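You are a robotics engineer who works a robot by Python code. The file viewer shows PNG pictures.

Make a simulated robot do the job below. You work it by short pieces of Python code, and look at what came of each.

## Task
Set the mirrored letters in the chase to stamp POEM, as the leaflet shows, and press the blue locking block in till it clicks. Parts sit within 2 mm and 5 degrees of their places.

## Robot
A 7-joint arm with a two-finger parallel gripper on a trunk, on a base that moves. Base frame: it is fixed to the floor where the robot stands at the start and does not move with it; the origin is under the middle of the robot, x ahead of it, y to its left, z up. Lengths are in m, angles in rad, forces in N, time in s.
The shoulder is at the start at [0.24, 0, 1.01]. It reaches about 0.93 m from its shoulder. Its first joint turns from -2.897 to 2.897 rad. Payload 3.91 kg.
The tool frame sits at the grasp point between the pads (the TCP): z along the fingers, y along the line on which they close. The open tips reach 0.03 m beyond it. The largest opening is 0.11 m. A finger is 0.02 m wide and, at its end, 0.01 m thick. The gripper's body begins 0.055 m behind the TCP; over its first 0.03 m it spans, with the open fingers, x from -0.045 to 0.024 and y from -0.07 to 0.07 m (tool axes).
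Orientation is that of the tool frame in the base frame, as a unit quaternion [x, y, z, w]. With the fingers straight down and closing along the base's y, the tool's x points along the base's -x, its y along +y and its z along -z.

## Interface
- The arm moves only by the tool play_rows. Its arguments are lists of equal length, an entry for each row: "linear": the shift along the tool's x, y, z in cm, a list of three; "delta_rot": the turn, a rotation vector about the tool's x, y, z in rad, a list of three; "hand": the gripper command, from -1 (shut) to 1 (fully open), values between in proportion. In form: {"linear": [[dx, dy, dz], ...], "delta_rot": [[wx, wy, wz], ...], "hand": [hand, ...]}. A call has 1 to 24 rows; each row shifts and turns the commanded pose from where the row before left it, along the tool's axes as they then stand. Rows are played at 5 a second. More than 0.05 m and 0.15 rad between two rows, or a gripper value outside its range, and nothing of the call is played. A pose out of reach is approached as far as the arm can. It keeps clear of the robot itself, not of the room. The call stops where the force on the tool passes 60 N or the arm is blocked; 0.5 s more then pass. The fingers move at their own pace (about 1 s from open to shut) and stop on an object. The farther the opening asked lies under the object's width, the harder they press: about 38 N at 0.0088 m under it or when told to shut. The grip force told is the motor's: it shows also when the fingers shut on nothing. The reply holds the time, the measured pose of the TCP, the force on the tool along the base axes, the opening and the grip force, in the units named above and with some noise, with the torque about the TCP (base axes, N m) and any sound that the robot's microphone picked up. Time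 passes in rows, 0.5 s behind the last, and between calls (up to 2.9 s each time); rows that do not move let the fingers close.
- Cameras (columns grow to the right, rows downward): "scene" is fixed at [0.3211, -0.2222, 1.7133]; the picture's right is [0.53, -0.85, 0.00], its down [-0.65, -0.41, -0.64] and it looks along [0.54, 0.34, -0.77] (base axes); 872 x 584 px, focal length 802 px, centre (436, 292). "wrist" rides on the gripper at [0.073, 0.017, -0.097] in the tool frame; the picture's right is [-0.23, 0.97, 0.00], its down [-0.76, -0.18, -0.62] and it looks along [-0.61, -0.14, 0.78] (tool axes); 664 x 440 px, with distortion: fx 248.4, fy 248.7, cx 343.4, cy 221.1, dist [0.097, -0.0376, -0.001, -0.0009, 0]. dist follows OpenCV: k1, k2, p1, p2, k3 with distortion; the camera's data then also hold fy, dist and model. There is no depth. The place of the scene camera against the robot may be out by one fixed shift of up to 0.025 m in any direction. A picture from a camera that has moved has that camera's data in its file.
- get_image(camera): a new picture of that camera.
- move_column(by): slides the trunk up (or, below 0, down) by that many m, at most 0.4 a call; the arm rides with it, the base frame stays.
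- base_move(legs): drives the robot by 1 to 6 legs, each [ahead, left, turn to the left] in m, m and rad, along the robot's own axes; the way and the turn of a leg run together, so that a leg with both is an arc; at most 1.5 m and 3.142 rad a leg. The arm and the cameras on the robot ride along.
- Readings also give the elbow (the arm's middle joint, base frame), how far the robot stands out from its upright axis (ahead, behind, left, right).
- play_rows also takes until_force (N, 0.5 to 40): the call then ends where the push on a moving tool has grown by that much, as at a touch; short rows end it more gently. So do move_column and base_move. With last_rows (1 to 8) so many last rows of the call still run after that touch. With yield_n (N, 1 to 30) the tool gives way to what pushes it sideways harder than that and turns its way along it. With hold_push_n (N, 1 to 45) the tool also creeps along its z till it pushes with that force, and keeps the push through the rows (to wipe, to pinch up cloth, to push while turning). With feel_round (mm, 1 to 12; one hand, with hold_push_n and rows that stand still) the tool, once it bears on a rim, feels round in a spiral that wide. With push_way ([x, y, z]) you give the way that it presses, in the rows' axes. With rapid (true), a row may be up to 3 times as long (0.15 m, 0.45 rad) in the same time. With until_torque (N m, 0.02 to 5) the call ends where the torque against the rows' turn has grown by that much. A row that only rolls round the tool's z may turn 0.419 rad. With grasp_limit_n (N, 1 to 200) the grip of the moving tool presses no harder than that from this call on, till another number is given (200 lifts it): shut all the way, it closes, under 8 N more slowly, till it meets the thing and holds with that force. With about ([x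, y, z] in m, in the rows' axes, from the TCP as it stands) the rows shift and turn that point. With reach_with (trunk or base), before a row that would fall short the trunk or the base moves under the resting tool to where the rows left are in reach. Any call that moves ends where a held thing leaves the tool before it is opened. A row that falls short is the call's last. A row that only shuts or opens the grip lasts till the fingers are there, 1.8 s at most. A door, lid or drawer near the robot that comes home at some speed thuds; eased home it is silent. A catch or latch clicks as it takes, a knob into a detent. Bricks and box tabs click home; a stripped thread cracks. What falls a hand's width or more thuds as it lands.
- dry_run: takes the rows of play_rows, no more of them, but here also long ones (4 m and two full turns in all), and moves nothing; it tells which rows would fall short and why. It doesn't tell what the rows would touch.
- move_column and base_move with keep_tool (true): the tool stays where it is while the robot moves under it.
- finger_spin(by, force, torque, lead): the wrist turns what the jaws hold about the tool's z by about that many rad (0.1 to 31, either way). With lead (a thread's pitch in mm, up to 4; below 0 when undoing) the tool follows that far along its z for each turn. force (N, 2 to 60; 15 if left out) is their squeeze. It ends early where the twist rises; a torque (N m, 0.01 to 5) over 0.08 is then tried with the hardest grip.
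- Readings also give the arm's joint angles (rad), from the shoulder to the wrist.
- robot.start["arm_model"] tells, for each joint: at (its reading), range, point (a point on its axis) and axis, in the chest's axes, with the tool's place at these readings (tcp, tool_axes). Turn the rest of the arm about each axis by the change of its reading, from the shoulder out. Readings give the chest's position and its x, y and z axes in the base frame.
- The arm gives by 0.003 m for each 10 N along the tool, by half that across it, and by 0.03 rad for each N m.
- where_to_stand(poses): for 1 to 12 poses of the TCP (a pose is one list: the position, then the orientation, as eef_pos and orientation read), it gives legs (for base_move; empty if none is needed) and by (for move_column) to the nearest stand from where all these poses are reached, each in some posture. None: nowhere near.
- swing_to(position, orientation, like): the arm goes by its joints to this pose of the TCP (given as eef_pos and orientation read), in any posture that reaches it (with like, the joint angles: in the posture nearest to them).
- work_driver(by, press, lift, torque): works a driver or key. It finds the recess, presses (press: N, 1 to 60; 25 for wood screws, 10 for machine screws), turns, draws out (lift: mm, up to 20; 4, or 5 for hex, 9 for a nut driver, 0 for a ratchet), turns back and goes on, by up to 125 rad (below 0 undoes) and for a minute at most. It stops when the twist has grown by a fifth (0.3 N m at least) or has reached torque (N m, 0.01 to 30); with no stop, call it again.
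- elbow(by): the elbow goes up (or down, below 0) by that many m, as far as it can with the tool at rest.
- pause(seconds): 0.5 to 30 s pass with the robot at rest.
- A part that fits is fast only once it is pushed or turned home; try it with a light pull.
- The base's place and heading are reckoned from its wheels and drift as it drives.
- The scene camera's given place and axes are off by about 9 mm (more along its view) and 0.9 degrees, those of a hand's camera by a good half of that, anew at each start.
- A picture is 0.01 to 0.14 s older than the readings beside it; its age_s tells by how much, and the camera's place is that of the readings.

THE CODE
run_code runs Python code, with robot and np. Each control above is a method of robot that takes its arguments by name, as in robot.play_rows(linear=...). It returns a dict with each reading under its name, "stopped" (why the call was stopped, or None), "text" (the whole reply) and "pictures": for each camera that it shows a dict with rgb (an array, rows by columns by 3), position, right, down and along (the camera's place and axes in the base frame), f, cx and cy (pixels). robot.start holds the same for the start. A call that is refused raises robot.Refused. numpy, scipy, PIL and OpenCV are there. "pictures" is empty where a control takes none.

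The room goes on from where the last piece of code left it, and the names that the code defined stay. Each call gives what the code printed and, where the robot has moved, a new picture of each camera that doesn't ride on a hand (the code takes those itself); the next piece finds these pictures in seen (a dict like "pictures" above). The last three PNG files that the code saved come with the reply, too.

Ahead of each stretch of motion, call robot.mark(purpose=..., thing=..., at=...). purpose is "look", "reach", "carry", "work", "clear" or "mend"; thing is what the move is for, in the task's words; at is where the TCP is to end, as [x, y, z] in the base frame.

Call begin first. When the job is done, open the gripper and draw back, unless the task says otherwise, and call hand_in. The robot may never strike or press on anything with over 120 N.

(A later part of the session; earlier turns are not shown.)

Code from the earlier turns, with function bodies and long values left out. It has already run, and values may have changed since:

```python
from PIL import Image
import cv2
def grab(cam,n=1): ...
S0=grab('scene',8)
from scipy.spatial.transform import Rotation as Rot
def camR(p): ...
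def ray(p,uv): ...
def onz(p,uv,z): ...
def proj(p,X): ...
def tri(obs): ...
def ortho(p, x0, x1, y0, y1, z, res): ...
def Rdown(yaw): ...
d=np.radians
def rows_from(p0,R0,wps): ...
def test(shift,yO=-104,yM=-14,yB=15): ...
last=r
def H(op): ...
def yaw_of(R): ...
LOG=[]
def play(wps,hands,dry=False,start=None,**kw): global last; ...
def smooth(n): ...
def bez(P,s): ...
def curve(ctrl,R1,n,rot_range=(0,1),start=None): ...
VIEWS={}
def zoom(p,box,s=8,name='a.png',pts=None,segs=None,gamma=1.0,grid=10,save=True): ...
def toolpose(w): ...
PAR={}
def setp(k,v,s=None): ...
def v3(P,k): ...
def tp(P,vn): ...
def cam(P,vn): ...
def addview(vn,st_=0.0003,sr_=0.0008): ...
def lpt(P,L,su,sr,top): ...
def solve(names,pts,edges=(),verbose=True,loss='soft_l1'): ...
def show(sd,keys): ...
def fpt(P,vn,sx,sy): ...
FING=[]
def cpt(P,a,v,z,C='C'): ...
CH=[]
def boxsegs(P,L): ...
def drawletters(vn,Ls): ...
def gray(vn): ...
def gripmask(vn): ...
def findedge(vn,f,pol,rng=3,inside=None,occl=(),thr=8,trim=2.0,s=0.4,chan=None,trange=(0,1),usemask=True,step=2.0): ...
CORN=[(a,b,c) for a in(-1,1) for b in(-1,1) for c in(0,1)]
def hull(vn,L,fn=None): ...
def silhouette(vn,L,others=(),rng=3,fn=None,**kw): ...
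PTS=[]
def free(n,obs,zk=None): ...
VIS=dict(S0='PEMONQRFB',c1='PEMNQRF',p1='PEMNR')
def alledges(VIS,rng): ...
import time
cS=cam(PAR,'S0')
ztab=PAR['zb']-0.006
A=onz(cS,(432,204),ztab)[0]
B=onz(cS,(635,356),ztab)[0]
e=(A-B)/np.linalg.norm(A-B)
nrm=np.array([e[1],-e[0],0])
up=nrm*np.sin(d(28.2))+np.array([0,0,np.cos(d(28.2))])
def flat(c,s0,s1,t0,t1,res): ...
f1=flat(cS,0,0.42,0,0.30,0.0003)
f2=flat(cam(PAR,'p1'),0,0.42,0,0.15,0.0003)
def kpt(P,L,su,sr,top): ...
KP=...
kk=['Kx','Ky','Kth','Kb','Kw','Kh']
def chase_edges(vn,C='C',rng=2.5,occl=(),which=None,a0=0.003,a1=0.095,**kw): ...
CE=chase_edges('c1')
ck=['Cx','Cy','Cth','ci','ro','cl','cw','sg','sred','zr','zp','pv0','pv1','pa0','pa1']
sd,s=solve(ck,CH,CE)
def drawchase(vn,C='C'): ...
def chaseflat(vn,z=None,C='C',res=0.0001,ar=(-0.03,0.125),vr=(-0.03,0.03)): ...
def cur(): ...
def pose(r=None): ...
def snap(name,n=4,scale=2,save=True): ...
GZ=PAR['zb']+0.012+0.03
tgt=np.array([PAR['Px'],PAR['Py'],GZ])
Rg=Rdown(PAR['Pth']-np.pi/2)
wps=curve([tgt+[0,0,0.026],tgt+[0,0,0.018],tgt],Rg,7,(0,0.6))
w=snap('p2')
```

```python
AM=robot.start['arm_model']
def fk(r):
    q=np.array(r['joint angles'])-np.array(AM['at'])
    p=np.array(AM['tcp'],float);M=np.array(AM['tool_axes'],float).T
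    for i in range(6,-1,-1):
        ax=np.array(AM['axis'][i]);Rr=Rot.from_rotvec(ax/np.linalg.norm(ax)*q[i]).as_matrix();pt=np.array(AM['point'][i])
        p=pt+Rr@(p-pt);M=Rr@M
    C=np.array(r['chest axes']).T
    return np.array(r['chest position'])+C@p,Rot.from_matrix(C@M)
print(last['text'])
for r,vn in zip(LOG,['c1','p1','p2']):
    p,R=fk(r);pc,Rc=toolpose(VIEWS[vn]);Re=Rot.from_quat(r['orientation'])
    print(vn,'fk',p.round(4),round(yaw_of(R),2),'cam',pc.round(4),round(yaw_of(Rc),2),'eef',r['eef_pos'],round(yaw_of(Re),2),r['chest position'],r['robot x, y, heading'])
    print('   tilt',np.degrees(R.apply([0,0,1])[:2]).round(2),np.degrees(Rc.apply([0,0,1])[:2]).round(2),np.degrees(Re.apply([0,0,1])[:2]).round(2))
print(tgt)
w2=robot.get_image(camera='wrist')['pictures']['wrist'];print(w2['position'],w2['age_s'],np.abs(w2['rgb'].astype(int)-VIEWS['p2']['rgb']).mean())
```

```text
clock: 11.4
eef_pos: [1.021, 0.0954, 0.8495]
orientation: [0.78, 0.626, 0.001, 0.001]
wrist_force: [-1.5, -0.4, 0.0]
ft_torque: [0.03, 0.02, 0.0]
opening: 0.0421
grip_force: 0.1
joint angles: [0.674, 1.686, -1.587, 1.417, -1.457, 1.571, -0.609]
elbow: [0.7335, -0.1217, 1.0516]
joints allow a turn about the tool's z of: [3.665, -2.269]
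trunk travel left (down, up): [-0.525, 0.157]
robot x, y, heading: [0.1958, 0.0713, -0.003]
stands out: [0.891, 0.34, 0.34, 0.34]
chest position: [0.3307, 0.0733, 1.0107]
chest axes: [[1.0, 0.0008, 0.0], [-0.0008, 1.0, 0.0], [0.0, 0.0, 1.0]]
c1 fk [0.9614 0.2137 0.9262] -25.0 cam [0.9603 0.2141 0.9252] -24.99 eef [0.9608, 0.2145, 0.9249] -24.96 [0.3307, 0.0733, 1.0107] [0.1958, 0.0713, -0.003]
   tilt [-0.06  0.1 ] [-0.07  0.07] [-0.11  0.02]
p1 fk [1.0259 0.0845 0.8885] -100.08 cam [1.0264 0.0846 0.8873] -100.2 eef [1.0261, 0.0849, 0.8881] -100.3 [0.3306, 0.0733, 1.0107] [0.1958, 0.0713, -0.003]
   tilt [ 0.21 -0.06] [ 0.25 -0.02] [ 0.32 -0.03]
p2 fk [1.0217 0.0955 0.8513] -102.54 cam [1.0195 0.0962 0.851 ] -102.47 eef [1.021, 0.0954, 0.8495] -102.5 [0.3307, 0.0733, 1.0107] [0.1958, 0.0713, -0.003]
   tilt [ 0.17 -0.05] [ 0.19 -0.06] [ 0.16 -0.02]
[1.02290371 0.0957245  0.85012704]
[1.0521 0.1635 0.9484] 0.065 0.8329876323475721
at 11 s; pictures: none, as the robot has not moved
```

```python
def fused(r,w=None):
    p1,R1=fk(r);p2,R2=np.array(r['eef_pos']),Rot.from_quat(r['orientation'])
    p3,R3=toolpose(w if w is not None else robot.get_image(camera='wrist')['pictures']['wrist'])
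    return 0.5*(p1-FKOFF)+0.32*p2+0.18*p3,Rot.from_quat([R1.as_quat(),R2.as_quat(),R3.as_quat()]).mean([0.45,0.2,0.35])
FKOFF=np.array([0.0003,-0.0002,0.0008])
def pose(r=None): return fused(last)
def addview(vn,st_=0.0005,sr_=0.001):
    for a in 'xyz': setp(vn+'_t'+a,0,st_);setp(vn+'_r'+a,0,sr_)
def snap(name,n=4,scale=2,save=True):
    w=grab('wrist',n); w['opening']=last['opening']; VIEWS[name]=w; addview(name); w['_tp']=fused(last,w); w['read']={k:v for k,v in last.items() if k!='pictures'}
    if save: Image.fromarray(w['rgb']).resize((664*scale,440*scale),Image.BICUBIC).save('w.png')
    return w
for r,vn in zip(LOG,['c1','p1','p2']):
    VIEWS[vn]['_tp']=fused(r,VIEWS[vn]);addview(vn)
def vk(vn): return [vn+'_'+a+b for a in 'tr' for b in 'xyz']
for rng in (4,2.5):
    e2=silhouette('p2','P',rng=rng,thr=5)+silhouette('p2','E',rng=rng)+silhouette('p2','R',rng=rng)
    sd,s=solve(vk('p2'),[],e2)
show(sd,vk('p2'))
VIS['p2']='PER'
PTS.append(('p2',lambda P:np.array([P['snlx'],P['snly'],P['zb']+P['zs']]),(65.5,285.8),0.8))
ED=alledges(VIS,2.5);CE=chase_edges('c1')
t0=time.time()
sd,s=solve(PAR.keys(),PTS+FING+CH+KP,ED+CE);print(time.time()-t0)
show(sd,list(PAR))
p,R=tp(PAR,'p2');print('P in tool',R.inv().apply(np.array([PAR['Px'],PAR['Py'],PAR['zb']])-p)*1000,np.degrees(PAR['Pth'])-90-yaw_of(R))
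zoom(VIEWS['p2'],(220,140,410,260),7,'a.png',segs=drawletters('p2','PE'),gamma=0.7,pts=np.vstack([e['uv'] for e in ED if e['vn']=='p2']))
```

```text
rms 2.0288556164419504 139
rms 1.009603319647561 137
p2_tx 1.00±0.09; p2_ty 0.51±0.11; p2_tz 0.45±0.19; p2_rx -0.03±0.06°; p2_ry 0.01±0.04°; p2_rz -0.00±0.03°
rms 0.7265266648973892 1154
60.40787601470947
wtx 4.06±0.52; wrx -0.11±0.09°; stx 22.86±3.70; srx 1.05±0.15°; wty 3.02±0.31; wry -0.12±0.09°; sty -5.42±3.16; sry 0.09±0.19°; wtz -1.02±0.88; wrz 0.12±0.13°; stz 4.82±3.79; srz 0.94±0.14°; c1_tx -0.24±0.46; c1_rx -0.00±0.05°; c1_ty 0.24±0.42; c1_ry 0.02±0.06°; c1_tz -0.05±0.37; c1_rz -0.00±0.05°; p1_tx -0.10±0.36; p1_rx 0.01±0.06°; p1_ty -0.40±0.38; p1_ry -0.02±0.05°; p1_tz -0.35±0.37; p1_rz -0.00±0.04°; W1_tx 0.17±0.94; W1_rx 0.01±0.10°; W1_ty -0.32±0.96; W1_ry -0.03±0.11°; W1_tz 0.12±0.91; W1_rz -0.04±0.11°; zb 809.10±0.94; h 20.87±0.19; b 23.30±0.19; Px 1022.54±0.35; Py 96.03±0.54; Pth -12.91±0.46°; Pw 15.45±0.20; snlx 770.62±0.92; snly 104.51±0.66; sflx 954.31±0.69; sfly 57.62±0.83; sfrx 903.78±0.98; sfry -136.41±1.22; snrx 721.05±1.30; snry -89.01±1.11; bnlx 799.63±1.24; bnly 348.92±1.16; bflx 1087.10±0.96; bfly 274.55±0.84; fw 9.79±0.14; fg 1.07±0.27; fz 30.02±0.40; Cx 1035.02±0.69; Cy 223.96±0.58; Cth 75.53±0.17°; cw 11.66±0.26; ro 20.05±0.16; cl 98.16±0.56; sg 17.89±0.27; sred 1.03±0.04°; zp 10.20±0.67; zr 20.02±0.68; pv1 38.75±0.38; pv0 39.22±0.33; pa0 19.26±0.79; pa1 117.41±0.71; Ex 956.64±0.40; Ey 93.47±0.50; Eth 49.71±0.46°; Ew 16.14±0.22; Mx 861.20±0.66; My 12.18±0.64; Mth 81.60±0.53°; Mw 23.34±0.23; Ox 734.95±1.94; Oy -33.10±1.18; Oth -14.14±1.21°; Ow 17.70±0.37; Nx 911.10±0.53; Ny 29.24±0.60; Nth -14.95±0.80°; Nw 17.30±0.33; Qx 837.59±0.76; Qy -15.81±0.72; Qth -13.30±0.77°; Qw 17.11±0.33; Rx 795.03±0.80;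 Ry 59.16±0.61; Rth -13.91±0.46°; Rw 18.59±0.23; Fx 879.94±0.79; Fy -91.07±0.89; Fth 164.97±0.91°; Fw 14.39±0.33; Bx 763.60±2.06; By -61.19±1.12; Bth -104.42±1.30°; Bw 16.45±0.38; biasW -0.23±128.59; biasS -170.63±89.47; zs 0.23±0.44; Mdz 1.52±0.25; Odz 2.27±3.74; Ndz 1.25±0.23; Qdz 1.29±0.32; Rdz 1.35±0.29; Fdz 1.25±0.36; Bdz 1.94±3.83; Kx 963.88±0.74; Ky -106.17±0.97; Kth 11.80±0.89°; Kb 22.91±0.46; Kw 21.37±0.52; Kh 10.09±0.50; ci 12.53±0.15; p2_tx 0.30±0.37; p2_rx -0.02±0.06°; p2_ty 0.21±0.36; p2_ry 0.01±0.05°; p2_tz 0.36±0.38; p2_rz 0.00±0.04°
P in tool [ 0.43397893  1.12849067 41.50592733] -0.40223036925834776
at 11 s; pictures: a.png
```

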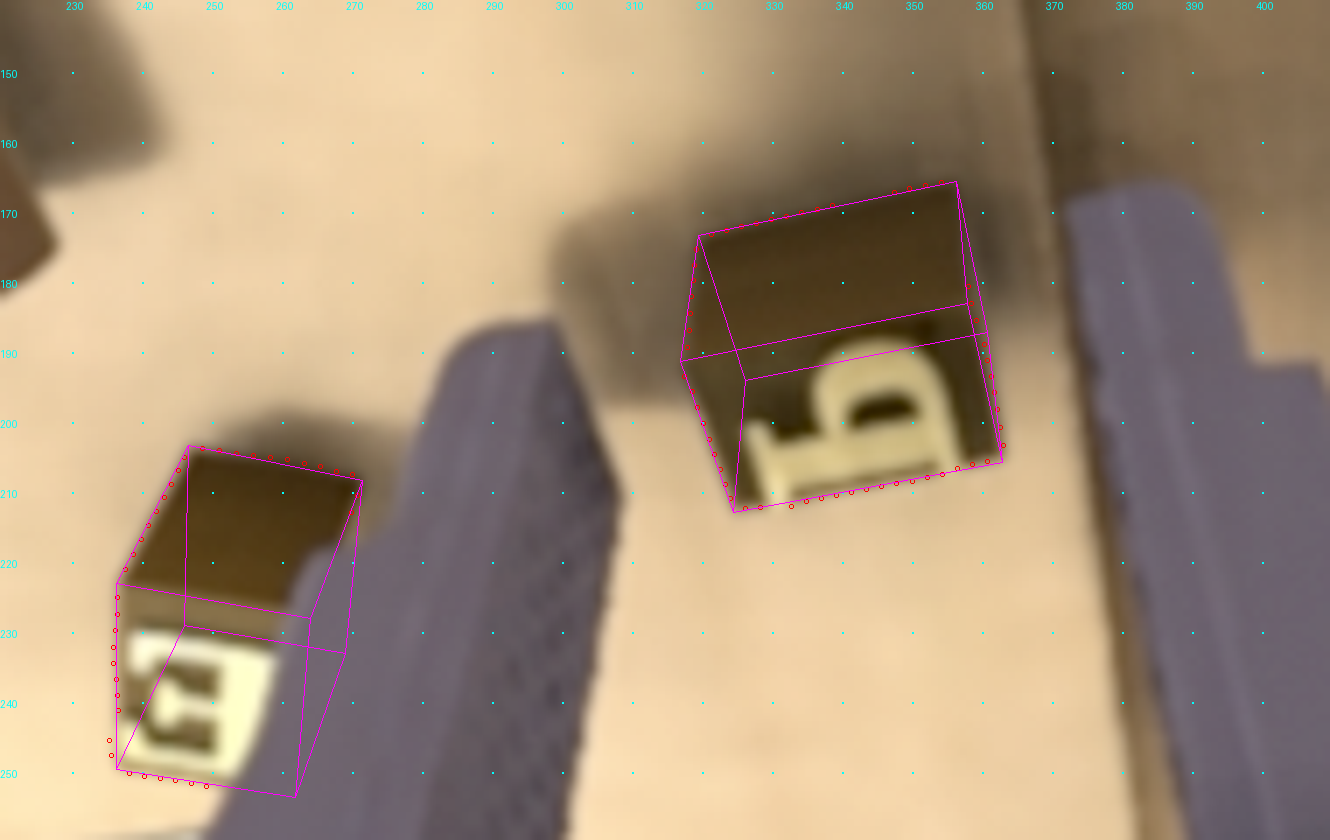

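```python
p,R=pose()
robot.mark(purpose='reach',thing='letter P',at=[float(x) for x in p+R.apply([0,0.001,0])])
q=p+R.apply([0,0.001,0])
play([(q,R),(q,R),(q,R)],[H(0.034),-1,-1],grasp_limit_n=25)
w=snap('p3',save=False)
assert 0.019<last['opening']<0.026
Rc=Rdown(PAR['Cth']-np.pi/2)
def Lwps(ctrl,R1,n,rr=(0,1)):
    wps=curve(ctrl,R1,n,rr);p0,R0=pose();lin,rot=rows_from(p0,R0,wps)
    print('max step cm',np.linalg.norm(lin,axis=1).max().round(2),'rad',np.linalg.norm(rot,axis=1).max().round(3));return wps
hov=cpt(PAR,0.0082,0,PAR['zr']+0.005+0.0415)
p,R=pose()
wps=Lwps([p+[0,0,0.06],hov+[0,-0.03,0.035],hov+[0,0,0.025],hov],Rc,20,(0.04,0.97))
print(np.array([x[0] for x in wps]).round(3))
r=play(wps,[-1]*20,dry=True)
```

```text
t 13.3 pos [1.02342992 0.0960556  0.85087015] err mm [1.5 0.6 0.6] rot err deg [-0.11  0.09  0.06] yaw -102.44 F [0.6, -0.5, 0.8] T [-0.01, -0.02, -0.02] open 0.0231 grip 21.4 stopped None
   ['mean force: [0.17, 0.12, -0.03]', 'joint angles: [0.668, 1.686, -1.588, 1.407, -1.457, 1.574, -0.614]', "joints allow a turn about the tool's z of: [3.665, -2.269]"]
max step cm 1.57 rad 0.126
[[1.023 0.096 0.852]
 [1.023 0.096 0.857]
 [1.023 0.098 0.864]
 [1.024 0.101 0.871]
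 [1.024 0.108 0.88 ]
 [1.024 0.117 0.887]
 [1.025 0.129 0.894]
 [1.025 0.143 0.898]
 [1.025 0.159 0.901]
 [1.026 0.174 0.902]
 [1.026 0.188 0.902]
 [1.027 0.2   0.9  ]
 [1.027 0.21  0.897]
 [1.027 0.217 0.893]
 [1.027 0.221 0.889]
 [1.027 0.224 0.885]
 [1.027 0.225 0.881]
 [1.027 0.226 0.878]
 [1.027 0.226 0.876]
 [1.027 0.226 0.876]]
dry: every row is in reach
at 13 s; pictures: scene
```

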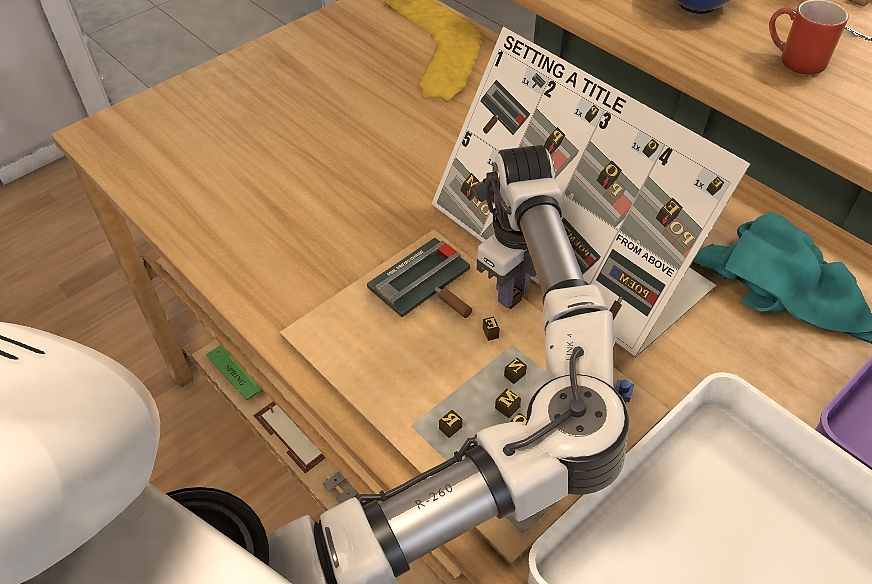

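```python
robot.mark(purpose='carry',thing='letter P',at=[float(x) for x in cpt(PAR,0.0082,0,PAR['zp']+0.0415)])
play(wps,[-1]*20);w=snap('p4')
zoom(w,(270,120,410,260),9,'a.png',segs=drawchase('p4'),gamma=0.7)
zoom(VIEWS['p3'],(270,120,410,260),9,'b.png',segs=drawletters('p3','P'),gamma=0.7)
```

```text
t 17.5 pos [1.02775027 0.22444317 0.87646506] err mm [ 0.7 -1.6  0.8] rot err deg [-0.01  0.17 -0.03] yaw -14.5 F [-0.3, -0.1, -0.4] T [0.0, -0.01, -0.02] open 0.0231 grip 22.3 stopped None
   ['joint angles: [0.394, 1.686, -1.532, 1.274, -1.47, 1.642, -2.002]', "joints allow a turn about the tool's z of: [5.061, -0.873]"]
at 18 s; pictures: scene, w.png, a.png, b.png
```

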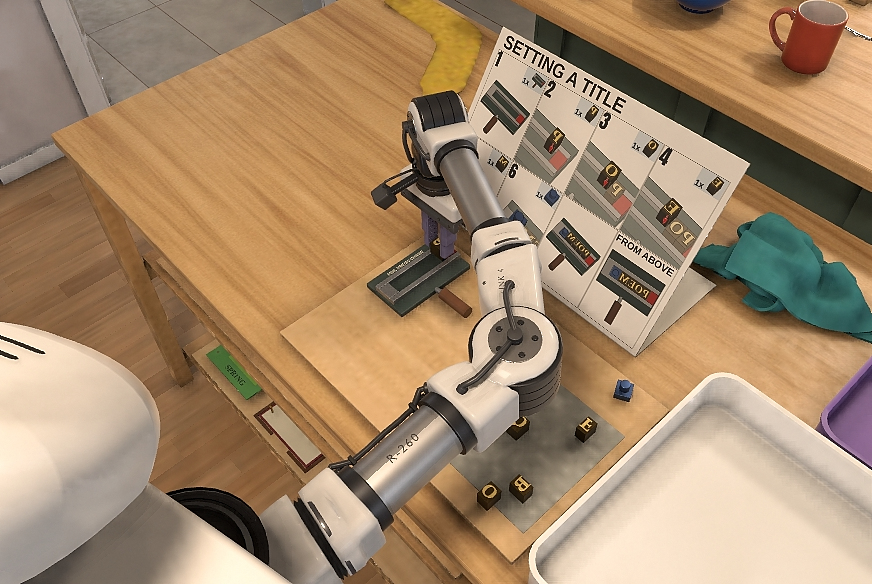

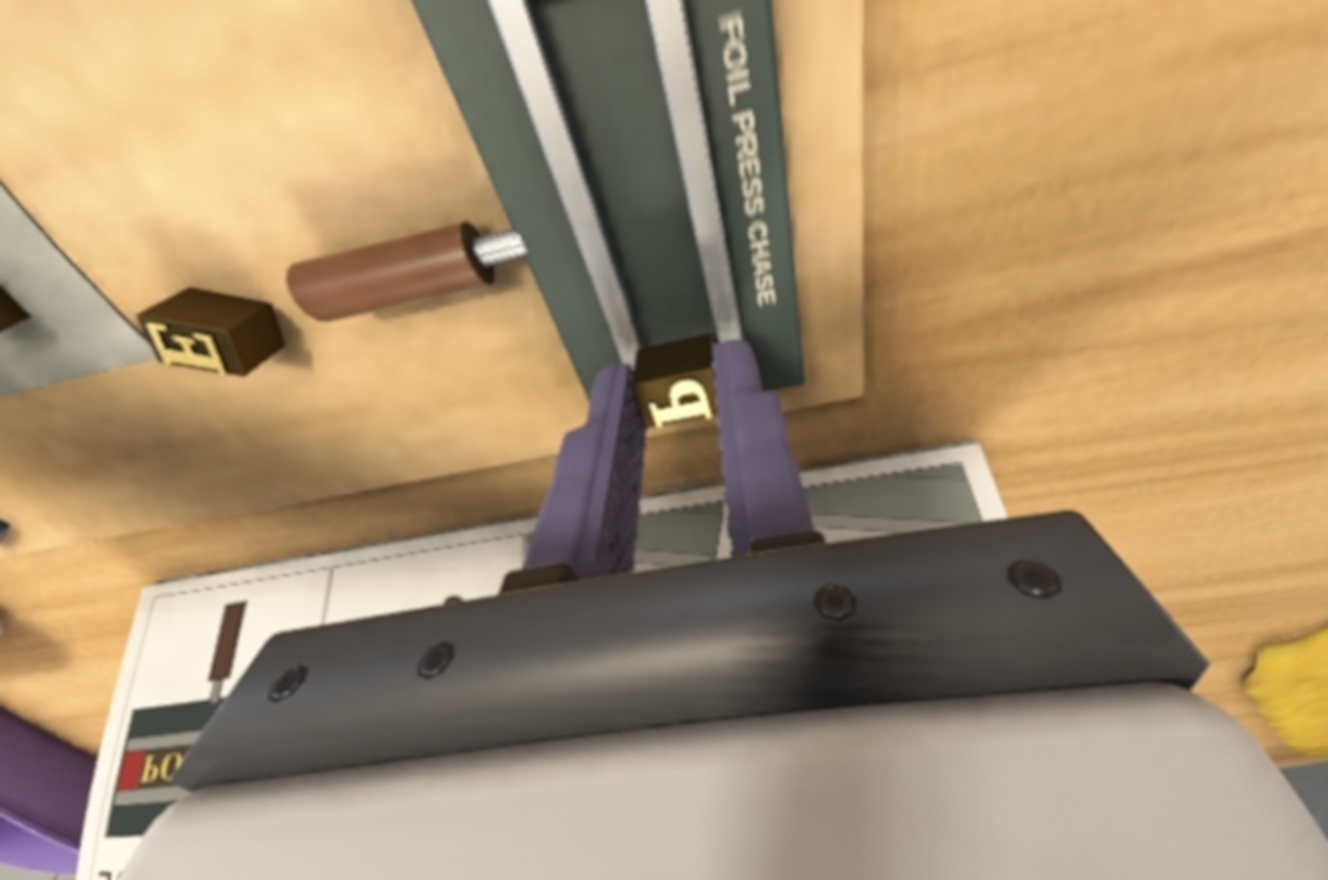

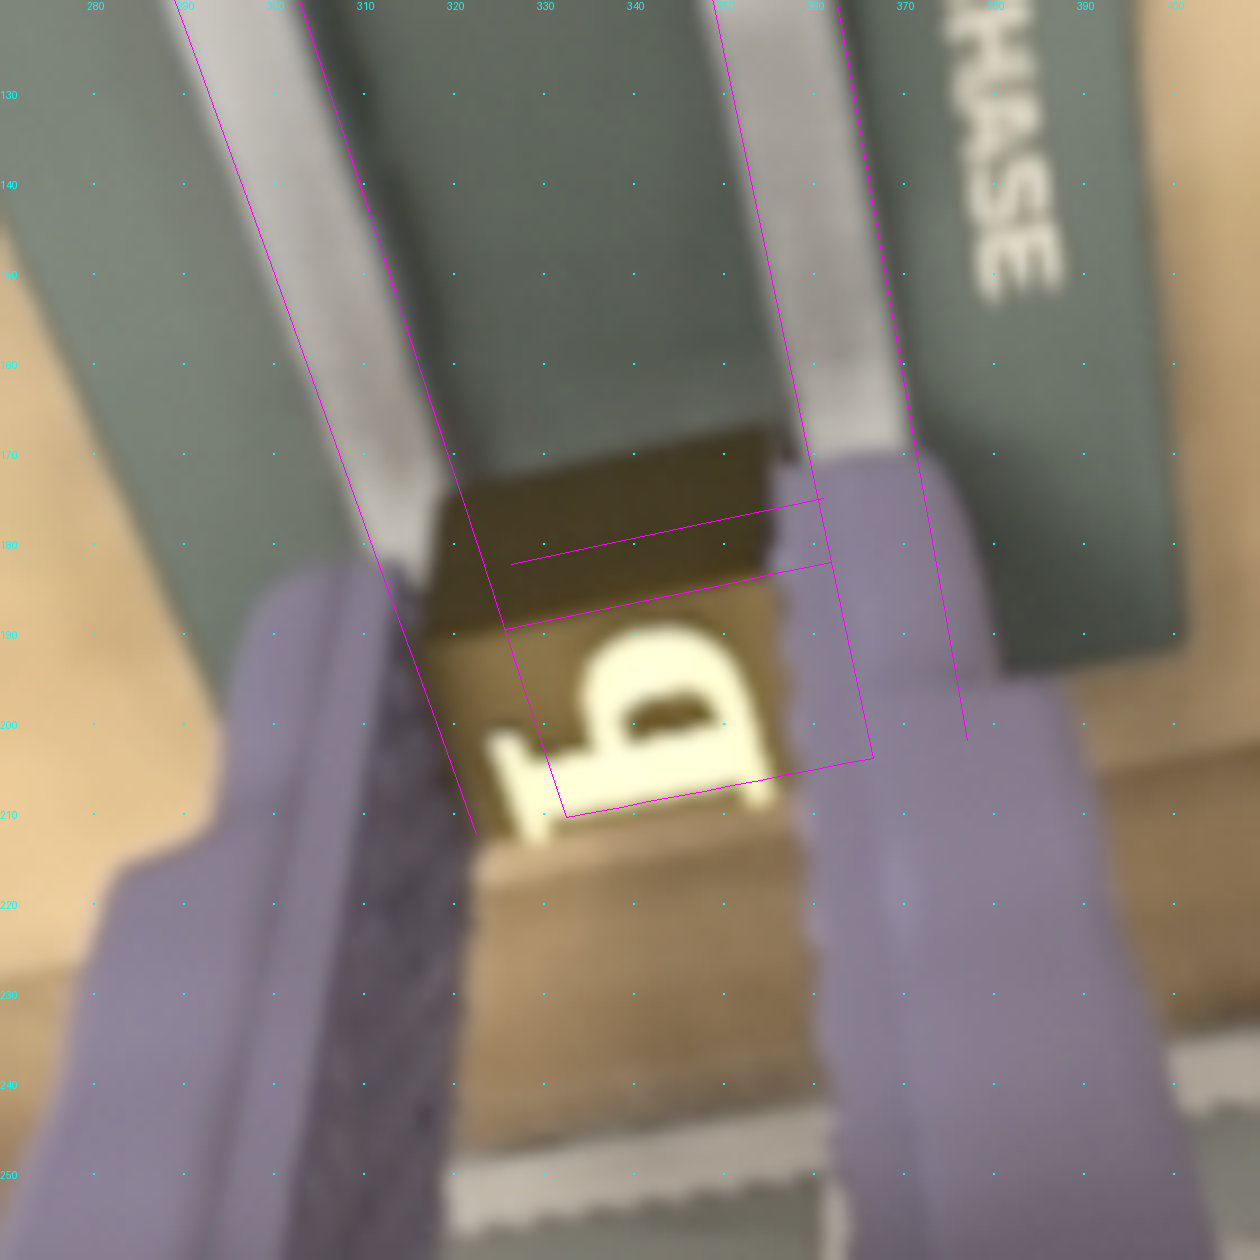

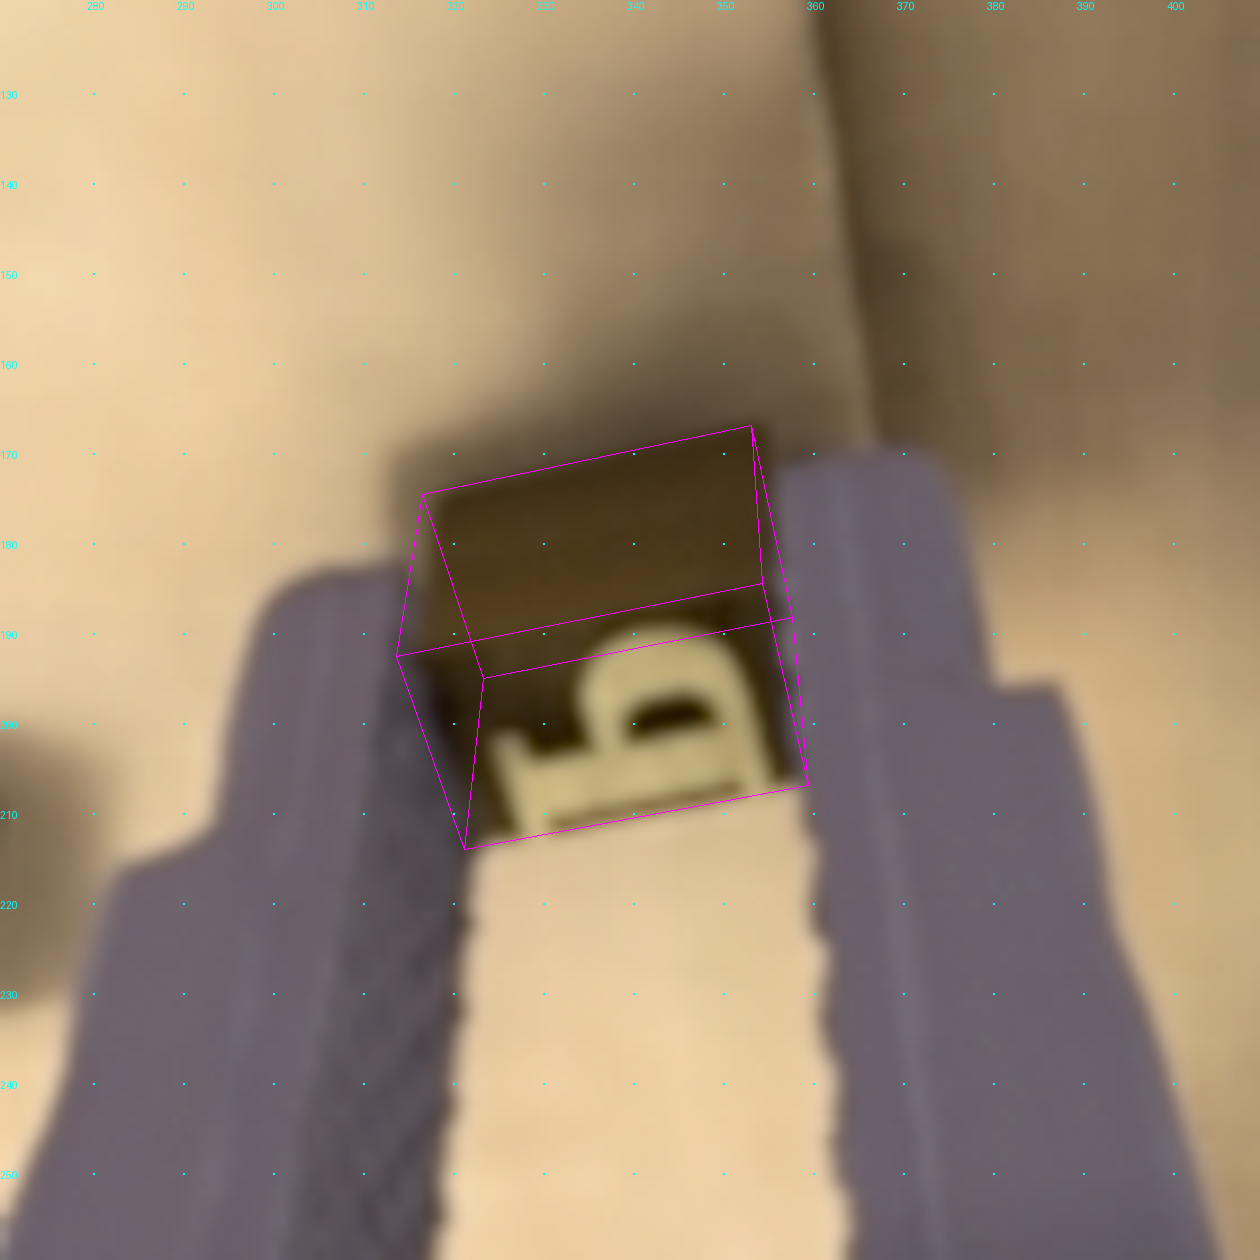

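```python
def hpt(P,L,su,sr,top):
    # held letter: L = 'H'+view+':'+letter ; tool frame: up=+y, right=-x
    vn,ch=L[1:].split(':');p,R=tp(P,vn);k='H'+ch
    b,h=(P['Kb'],P['Kh']) if ch=='K' else (P['b'],P['h'])
    loc=Rot.from_rotvec([0,P[k+'_rp'],P[k+'_rz']]).apply([-sr*P[ch+'w']/2,su*b/2,-top*h])
    return p+R.apply(loc+np.array([P[k+'x'],P[k+'y'],P[k+'z']]))
def held_init(ch,x,y,z):
    k='H'+ch;setp(k+'x',x,0.001);setp(k+'y',y,0.0005);setp(k+'z',z,0.0003);setp(k+'_rz',0,d(0.4));setp(k+'_rp',0,d(0.3))
    return [k+a for a in('x','y','z','_rz','_rp')]
def held_edges(vn,ch,rng=2.5,thr=2.5):
    L='H%s:%s'%(vn,ch);E=[];ctr=np.mean([hpt(PAR,L,*c) for c in CORN],0)
    def add(tag,a,b,pol,inside=ctr,**kw):
        e=findedge(vn,lambda P:(hpt(P,L,*a),hpt(P,L,*b)),pol,rng,inside,thr=thr,usemask=False,**kw)
        if e: e['tag']=tag;E.append(e)
    add('bot',(-1,-1,0),(1,-1,0),1,trim=3.5)
    add('topnear',(-1,-1,1),(1,-1,1),1,inside=hpt(PAR,L,0,-1,0),trim=3.5)
    add('vl',(-1,-1,0),(-1,-1,1),1,trange=(0,0.55),trim=1.5,step=1.2)
    add('vr',(1,-1,0),(1,-1,1),1,trange=(0,0.3),trim=1.2,step=1.2)
    return E
def drawheld(vn,ch):
    c=cam(PAR,vn);L='H%s:%s'%(vn,ch);return [proj(c,[hpt(PAR,L,*a),hpt(PAR,L,*b)]) for a,b in boxsegs(PAR,L)]
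def plate_edges(vn,rng=2.5,C='C',occl=()):
    E=[];ins=cpt(PAR,.05,0,PAR['zp'],C)
    for tag,f in dict(endR1=lambda P:(cpt(P,-P['pe0'],0.026,P['zp'],C),cpt(P,-P['pe0'],0.037,P['zp'],C)),endR0=lambda P:(cpt(P,-P['pe0'],-0.037,P['zp'],C),cpt(P,-P['pe0'],-0.026,P['zp'],C)),
        side1=lambda P:(cpt(P,-0.015,P['ps'],P['zp'],C),cpt(P,0.112,P['ps'],P['zp'],C)),side0a=lambda P:(cpt(P,-0.015,-P['ps'],P['zp'],C),cpt(P,0.038,-P['ps'],P['zp'],C)),side0b=lambda P:(cpt(P,0.06,-P['ps'],P['zp'],C),cpt(P,0.112,-P['ps'],P['zp'],C))).items():
        e=findedge(vn,f,1,rng,ins,occl,step=3 if 'side' in tag else 1.5,s=0.6 if 'side' in tag else 0.4)
        if e: e['tag']=tag;E.append(e)
    return E
setp('pe0',0.0185);setp('ps',0.039)
hk=held_init('P',0.0004,0,0.0415)
for rng in(3,2):
    HE=held_edges('p4','P',rng)
    hh=[cv2.convexHull(proj(cam(PAR,'p4'),[hpt(PAR,'Hp4:P',*c) for c in CORN]).astype(np.float32))]
    E4=chase_edges('p4',rng=rng,occl=hh)+plate_edges('p4',rng)+silhouette('p4','E',rng=rng)
    PE1=plate_edges('c1',rng)
    sd,s=solve(vk('p4')+hk+['pe0','ps'],[],E4+HE+PE1)
show(sd,vk('p4')+hk+['pe0','ps'])
def resid(E):
    for e in E:
        A,B=e['f'](PAR);X=A+(B-A)*e['t'][:,None];r_=((proj(cam(PAR,e['vn']),X)-e['uv'])*e['n']).sum(1)
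        print(e['vn'],e['tag'],len(r_),'%.2f±%.2f'%(r_.mean(),r_.std()),end=' | ')
    print()
resid(E4+HE+PE1)
def inchase(X,P=PAR,C='C'):
    th=P[C+'th'];dx=np.array(X)-[P[C+'x'],P[C+'y'],P['zb']]
    return np.array([-dx[0]*np.sin(th)+dx[1]*np.cos(th),dx[0]*np.cos(th)+dx[1]*np.sin(th),dx[2]])
def report(vn,ch):
    L='H%s:%s'%(vn,ch);c=inchase(hpt(PAR,L,0,0,0));u=hpt(PAR,L,1,0,0)-hpt(PAR,L,-1,0,0)
    dth=np.degrees(np.arctan2(u[1],u[0])-PAR['Cth']);print('held bottom centre in chase (a,v,z) mm',(c*1000).round(2),'turn',round(dth,2),'gap side a',round((c[0]-PAR[ch+'w']/2)*1000,2));return c,dth
report('p4','P')
zoom(VIEWS['p4'],(200,0,440,230),6,'a.png',segs=drawchase('p4')+drawheld('p4','P'),gamma=0.7,pts=np.vstack([e['uv'] for e in E4+HE]))
```

```text
rms 0.28221549729622736 662
rms 0.2595804092958432 666
p4_tx -0.23±0.14; p4_ty 0.48±0.09; p4_tz -0.39±0.17; p4_rx -0.01±0.05°; p4_ry -0.00±0.06°; p4_rz -0.05±0.05°; HPx 0.13±0.19; HPy 0.35±0.15; HPz 41.57±0.30; HP_rz -0.08±0.36°; HP_rp -0.26±0.29°; pe0 19.67±0.20; ps 39.83±0.08
p4 in-1 83 0.18±0.31 | p4 out-1 93 0.08±0.13 | p4 in1 83 -0.06±0.18 | p4 out1 88 -0.03±0.20 | p4 endR1 4 -0.04±0.08 | p4 side1 67 -0.07±0.35 | p4 side0a 19 -0.02±0.07 | p4 side0b 36 0.10±0.11 | p4 ('E', (1, 1, 0), (1, 1, 1)) 10 0.06±0.06 | p4 ('E', (1, 1, 1), (-1, 1, 1)) 17 -0.48±0.43 | p4 ('E', (-1, 1, 1), (-1, -1, 1)) 9 -0.17±0.33 | p4 ('E', (-1, -1, 1), (-1, -1, 0)) 13 -0.14±0.04 | p4 ('E', (-1, -1, 0), (1, -1, 0)) 18 -0.21±0.06 | p4 ('E', (1, -1, 0), (1, 1, 0)) 9 -0.47±0.07 | p4 bot 15 0.15±0.08 | p4 topnear 13 0.15±0.16 | p4 vl 5 0.03±0.19 | c1 endR0 4 0.06±0.07 | c1 side1 41 -0.05±0.12 | c1 side0a 7 0.02±0.13 | c1 side0b 21 0.02±0.06 | 
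held bottom centre in chase (a,v,z) mm [ 7.74 -0.64 25.4 ] turn -0.01 gap side a 0.01
at 18 s; pictures: a.png
```

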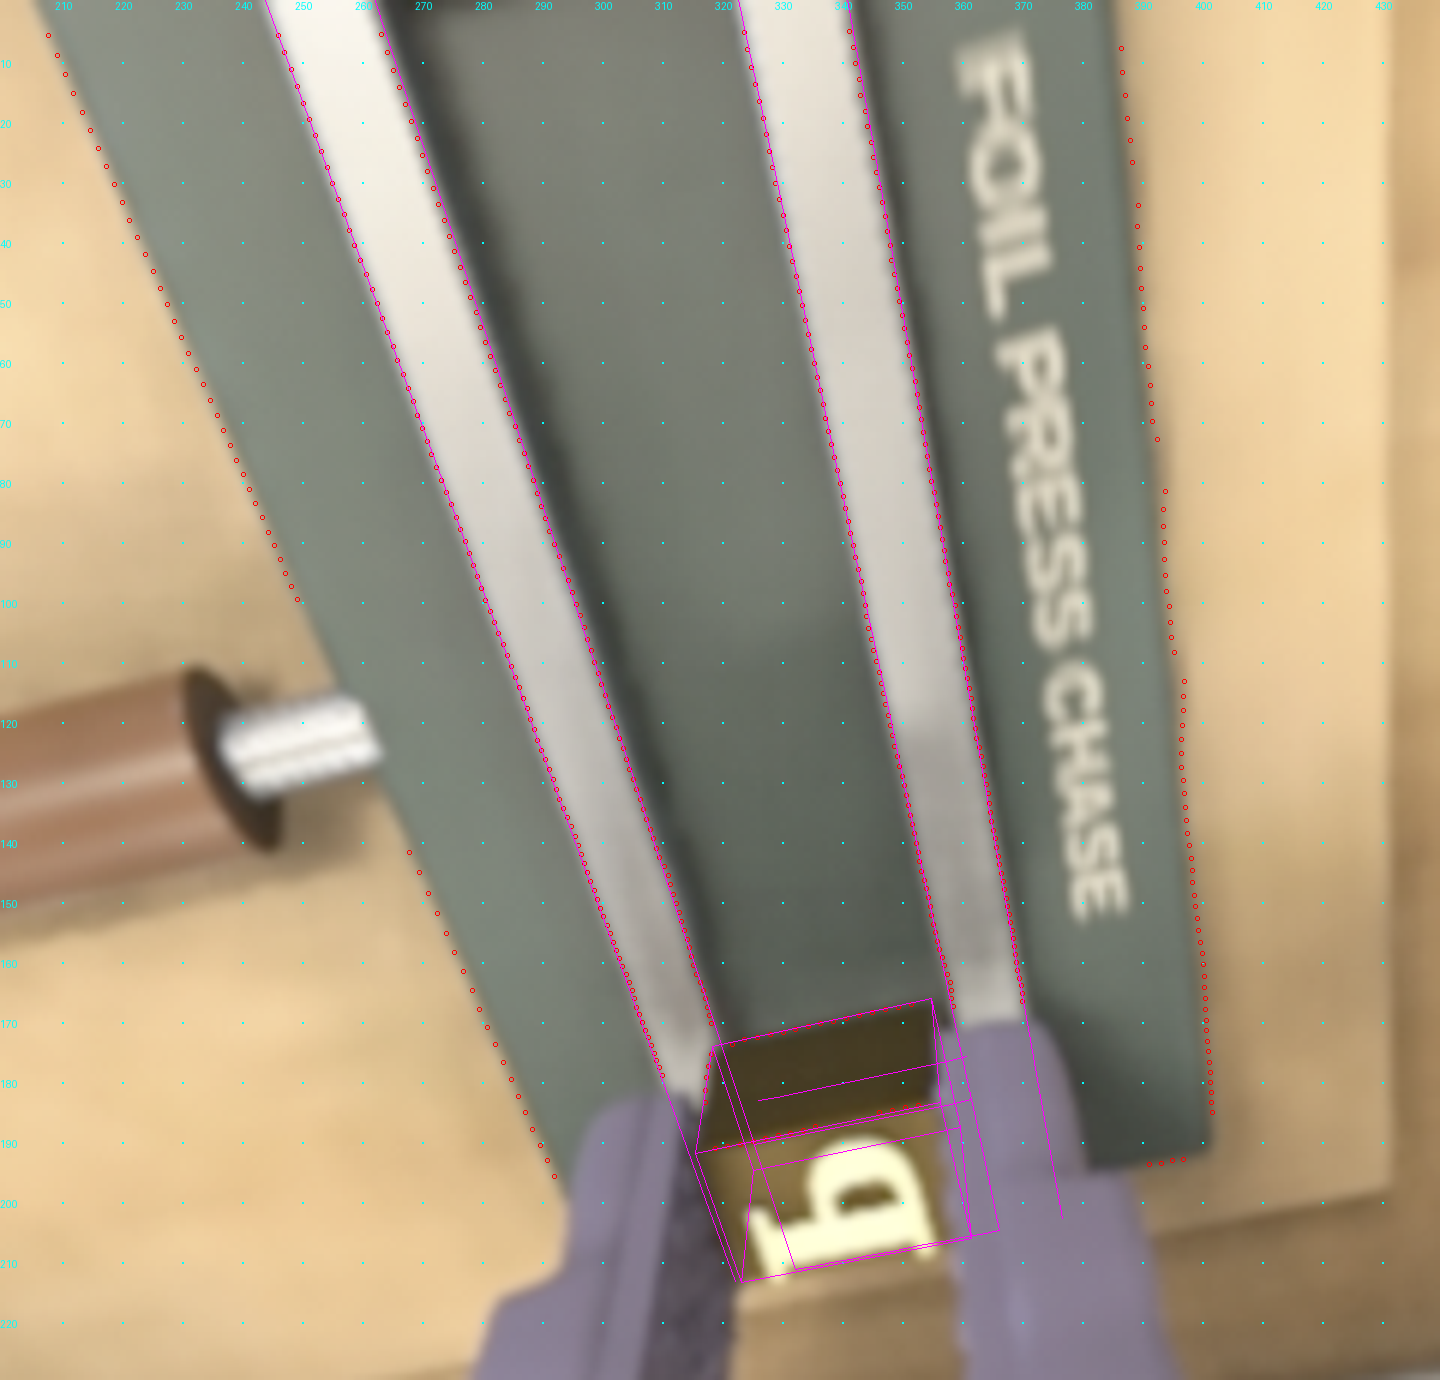

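```python
def cvec(a,v,z):
    th=PAR['Cth'];return np.array([-a*np.sin(th)+v*np.cos(th),a*np.cos(th)+v*np.sin(th),z])
def relc(vn,steps,hands,dth=0,**kw):
    p,R=tp(PAR,vn) if vn else pose()
    wps=[(p+cvec(*(np.array(s_)/1000)),Rot.from_euler('z',d(dth)*min(1,(i+1)/2))*R) for i,s_ in enumerate(steps)]
    return play(wps,hands,start=(p,R),**kw)
steps=[(0.9,0.6,-1),(1.2,0.75,-2.5),(1.2,0.75,-4),(1.2,0.75,-5.5),(1.2,0.75,-7),(1.0,0.75,-9),(0.8,0.75,-11),(0.6,0.75,-13),(0.6,0.75,-14.4),(0.6,0.75,-15.4),(0.6,0.75,-16.2)]
relc('p4',steps,[-1]*len(steps),until_force=3)
w=snap('p5')
def measure(vn,ch,extra=lambda rng:[],occl=(),hk=None):
    k='H'+ch;hk=[k+a for a in('x','y','z','_rz','_rp')]
    for rng in(3,2):
        HE=held_edges(vn,ch,rng)
        hh=[cv2.convexHull(proj(cam(PAR,vn),[hpt(PAR,'H%s:%s'%(vn,ch),*c) for c in CORN]).astype(np.float32))]+list(occl)
        E=chase_edges(vn,rng=rng,occl=hh)+plate_edges(vn,rng,occl=hh)+extra(rng)
        sd,s=solve(vk(vn)+hk,[],E+HE)
    show(sd,vk(vn)+hk);resid(E+HE)
    zoom(VIEWS[vn],(200,0,440,240),6,'a.png',segs=drawchase(vn)+drawheld(vn,ch),gamma=0.7,pts=np.vstack([e['uv'] for e in E+HE]))
    VIEWS[vn]['E']=E
    return report(vn,ch)
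measure('p5','P',lambda rng:silhouette('p5','E',rng=rng))
```

```text
t 20.1 pos [1.02710878 0.225103   0.86317987] err mm [-0.  -0.7  3.3] rot err deg [ 0.05 -0.02  0.02] yaw -14.53 F [0.5, -0.3, 0.4] T [-0.03, -0.02, 0.01] open 0.0231 grip 21.5 stopped stopped in row 10: the force on the tool changed by as much as was asked; the commanded pose now lies on the row's line, as far along as the tool got
   ['joint angles: [0.396, 1.669, -1.545, 1.283, -1.482, 1.625, -1.997]', "joints allow a turn about the tool's z of: [5.061, -0.873]", "stopped in row 10: the force on the tool changed by as much as was asked; the commanded pose now lies on the row's line, as far along as the tool got"]
rms 0.3667712395184896 550
rms 0.29059707108677496 603
p5_tx -0.11±0.12; p5_ty 0.93±0.08; p5_tz -0.77±0.14; p5_rx -0.02±0.05°; p5_ry -0.01±0.06°; p5_rz -0.06±0.04°; HPx 0.15±0.19; HPy 0.36±0.18; HPz 41.55±0.30; HP_rz -0.09±0.36°; HP_rp -0.29±0.30°
p5 in-1 85 0.25±0.38 | p5 out-1 90 0.09±0.17 | p5 in1 76 -0.06±0.15 | p5 out1 85 -0.09±0.25 | p5 endR1 4 -0.06±0.04 | p5 side1 77 0.02±0.35 | p5 side0a 20 0.04±0.07 | p5 side0b 40 0.08±0.08 | p5 ('E', (1, 1, 0), (1, 1, 1)) 12 0.01±0.03 | p5 ('E', (1, 1, 1), (-1, 1, 1)) 18 -0.41±0.48 | p5 ('E', (-1, 1, 1), (-1, -1, 1)) 10 -0.23±0.23 | p5 ('E', (-1, -1, 1), (-1, -1, 0)) 15 -0.11±0.04 | p5 ('E', (-1, -1, 0), (1, -1, 0)) 20 -0.27±0.05 | p5 ('E', (1, -1, 0), (1, 1, 0)) 9 -0.50±0.03 | p5 bot 15 0.16±0.06 | p5 topnear 14 0.15±0.17 | p5 vr 2 -0.06±0.07 | 
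held bottom centre in chase (a,v,z) mm [ 8.53  0.36 11.76] turn -0.04 gap side a 0.8
at 20 s; pictures: scene, w.png, a.png
```

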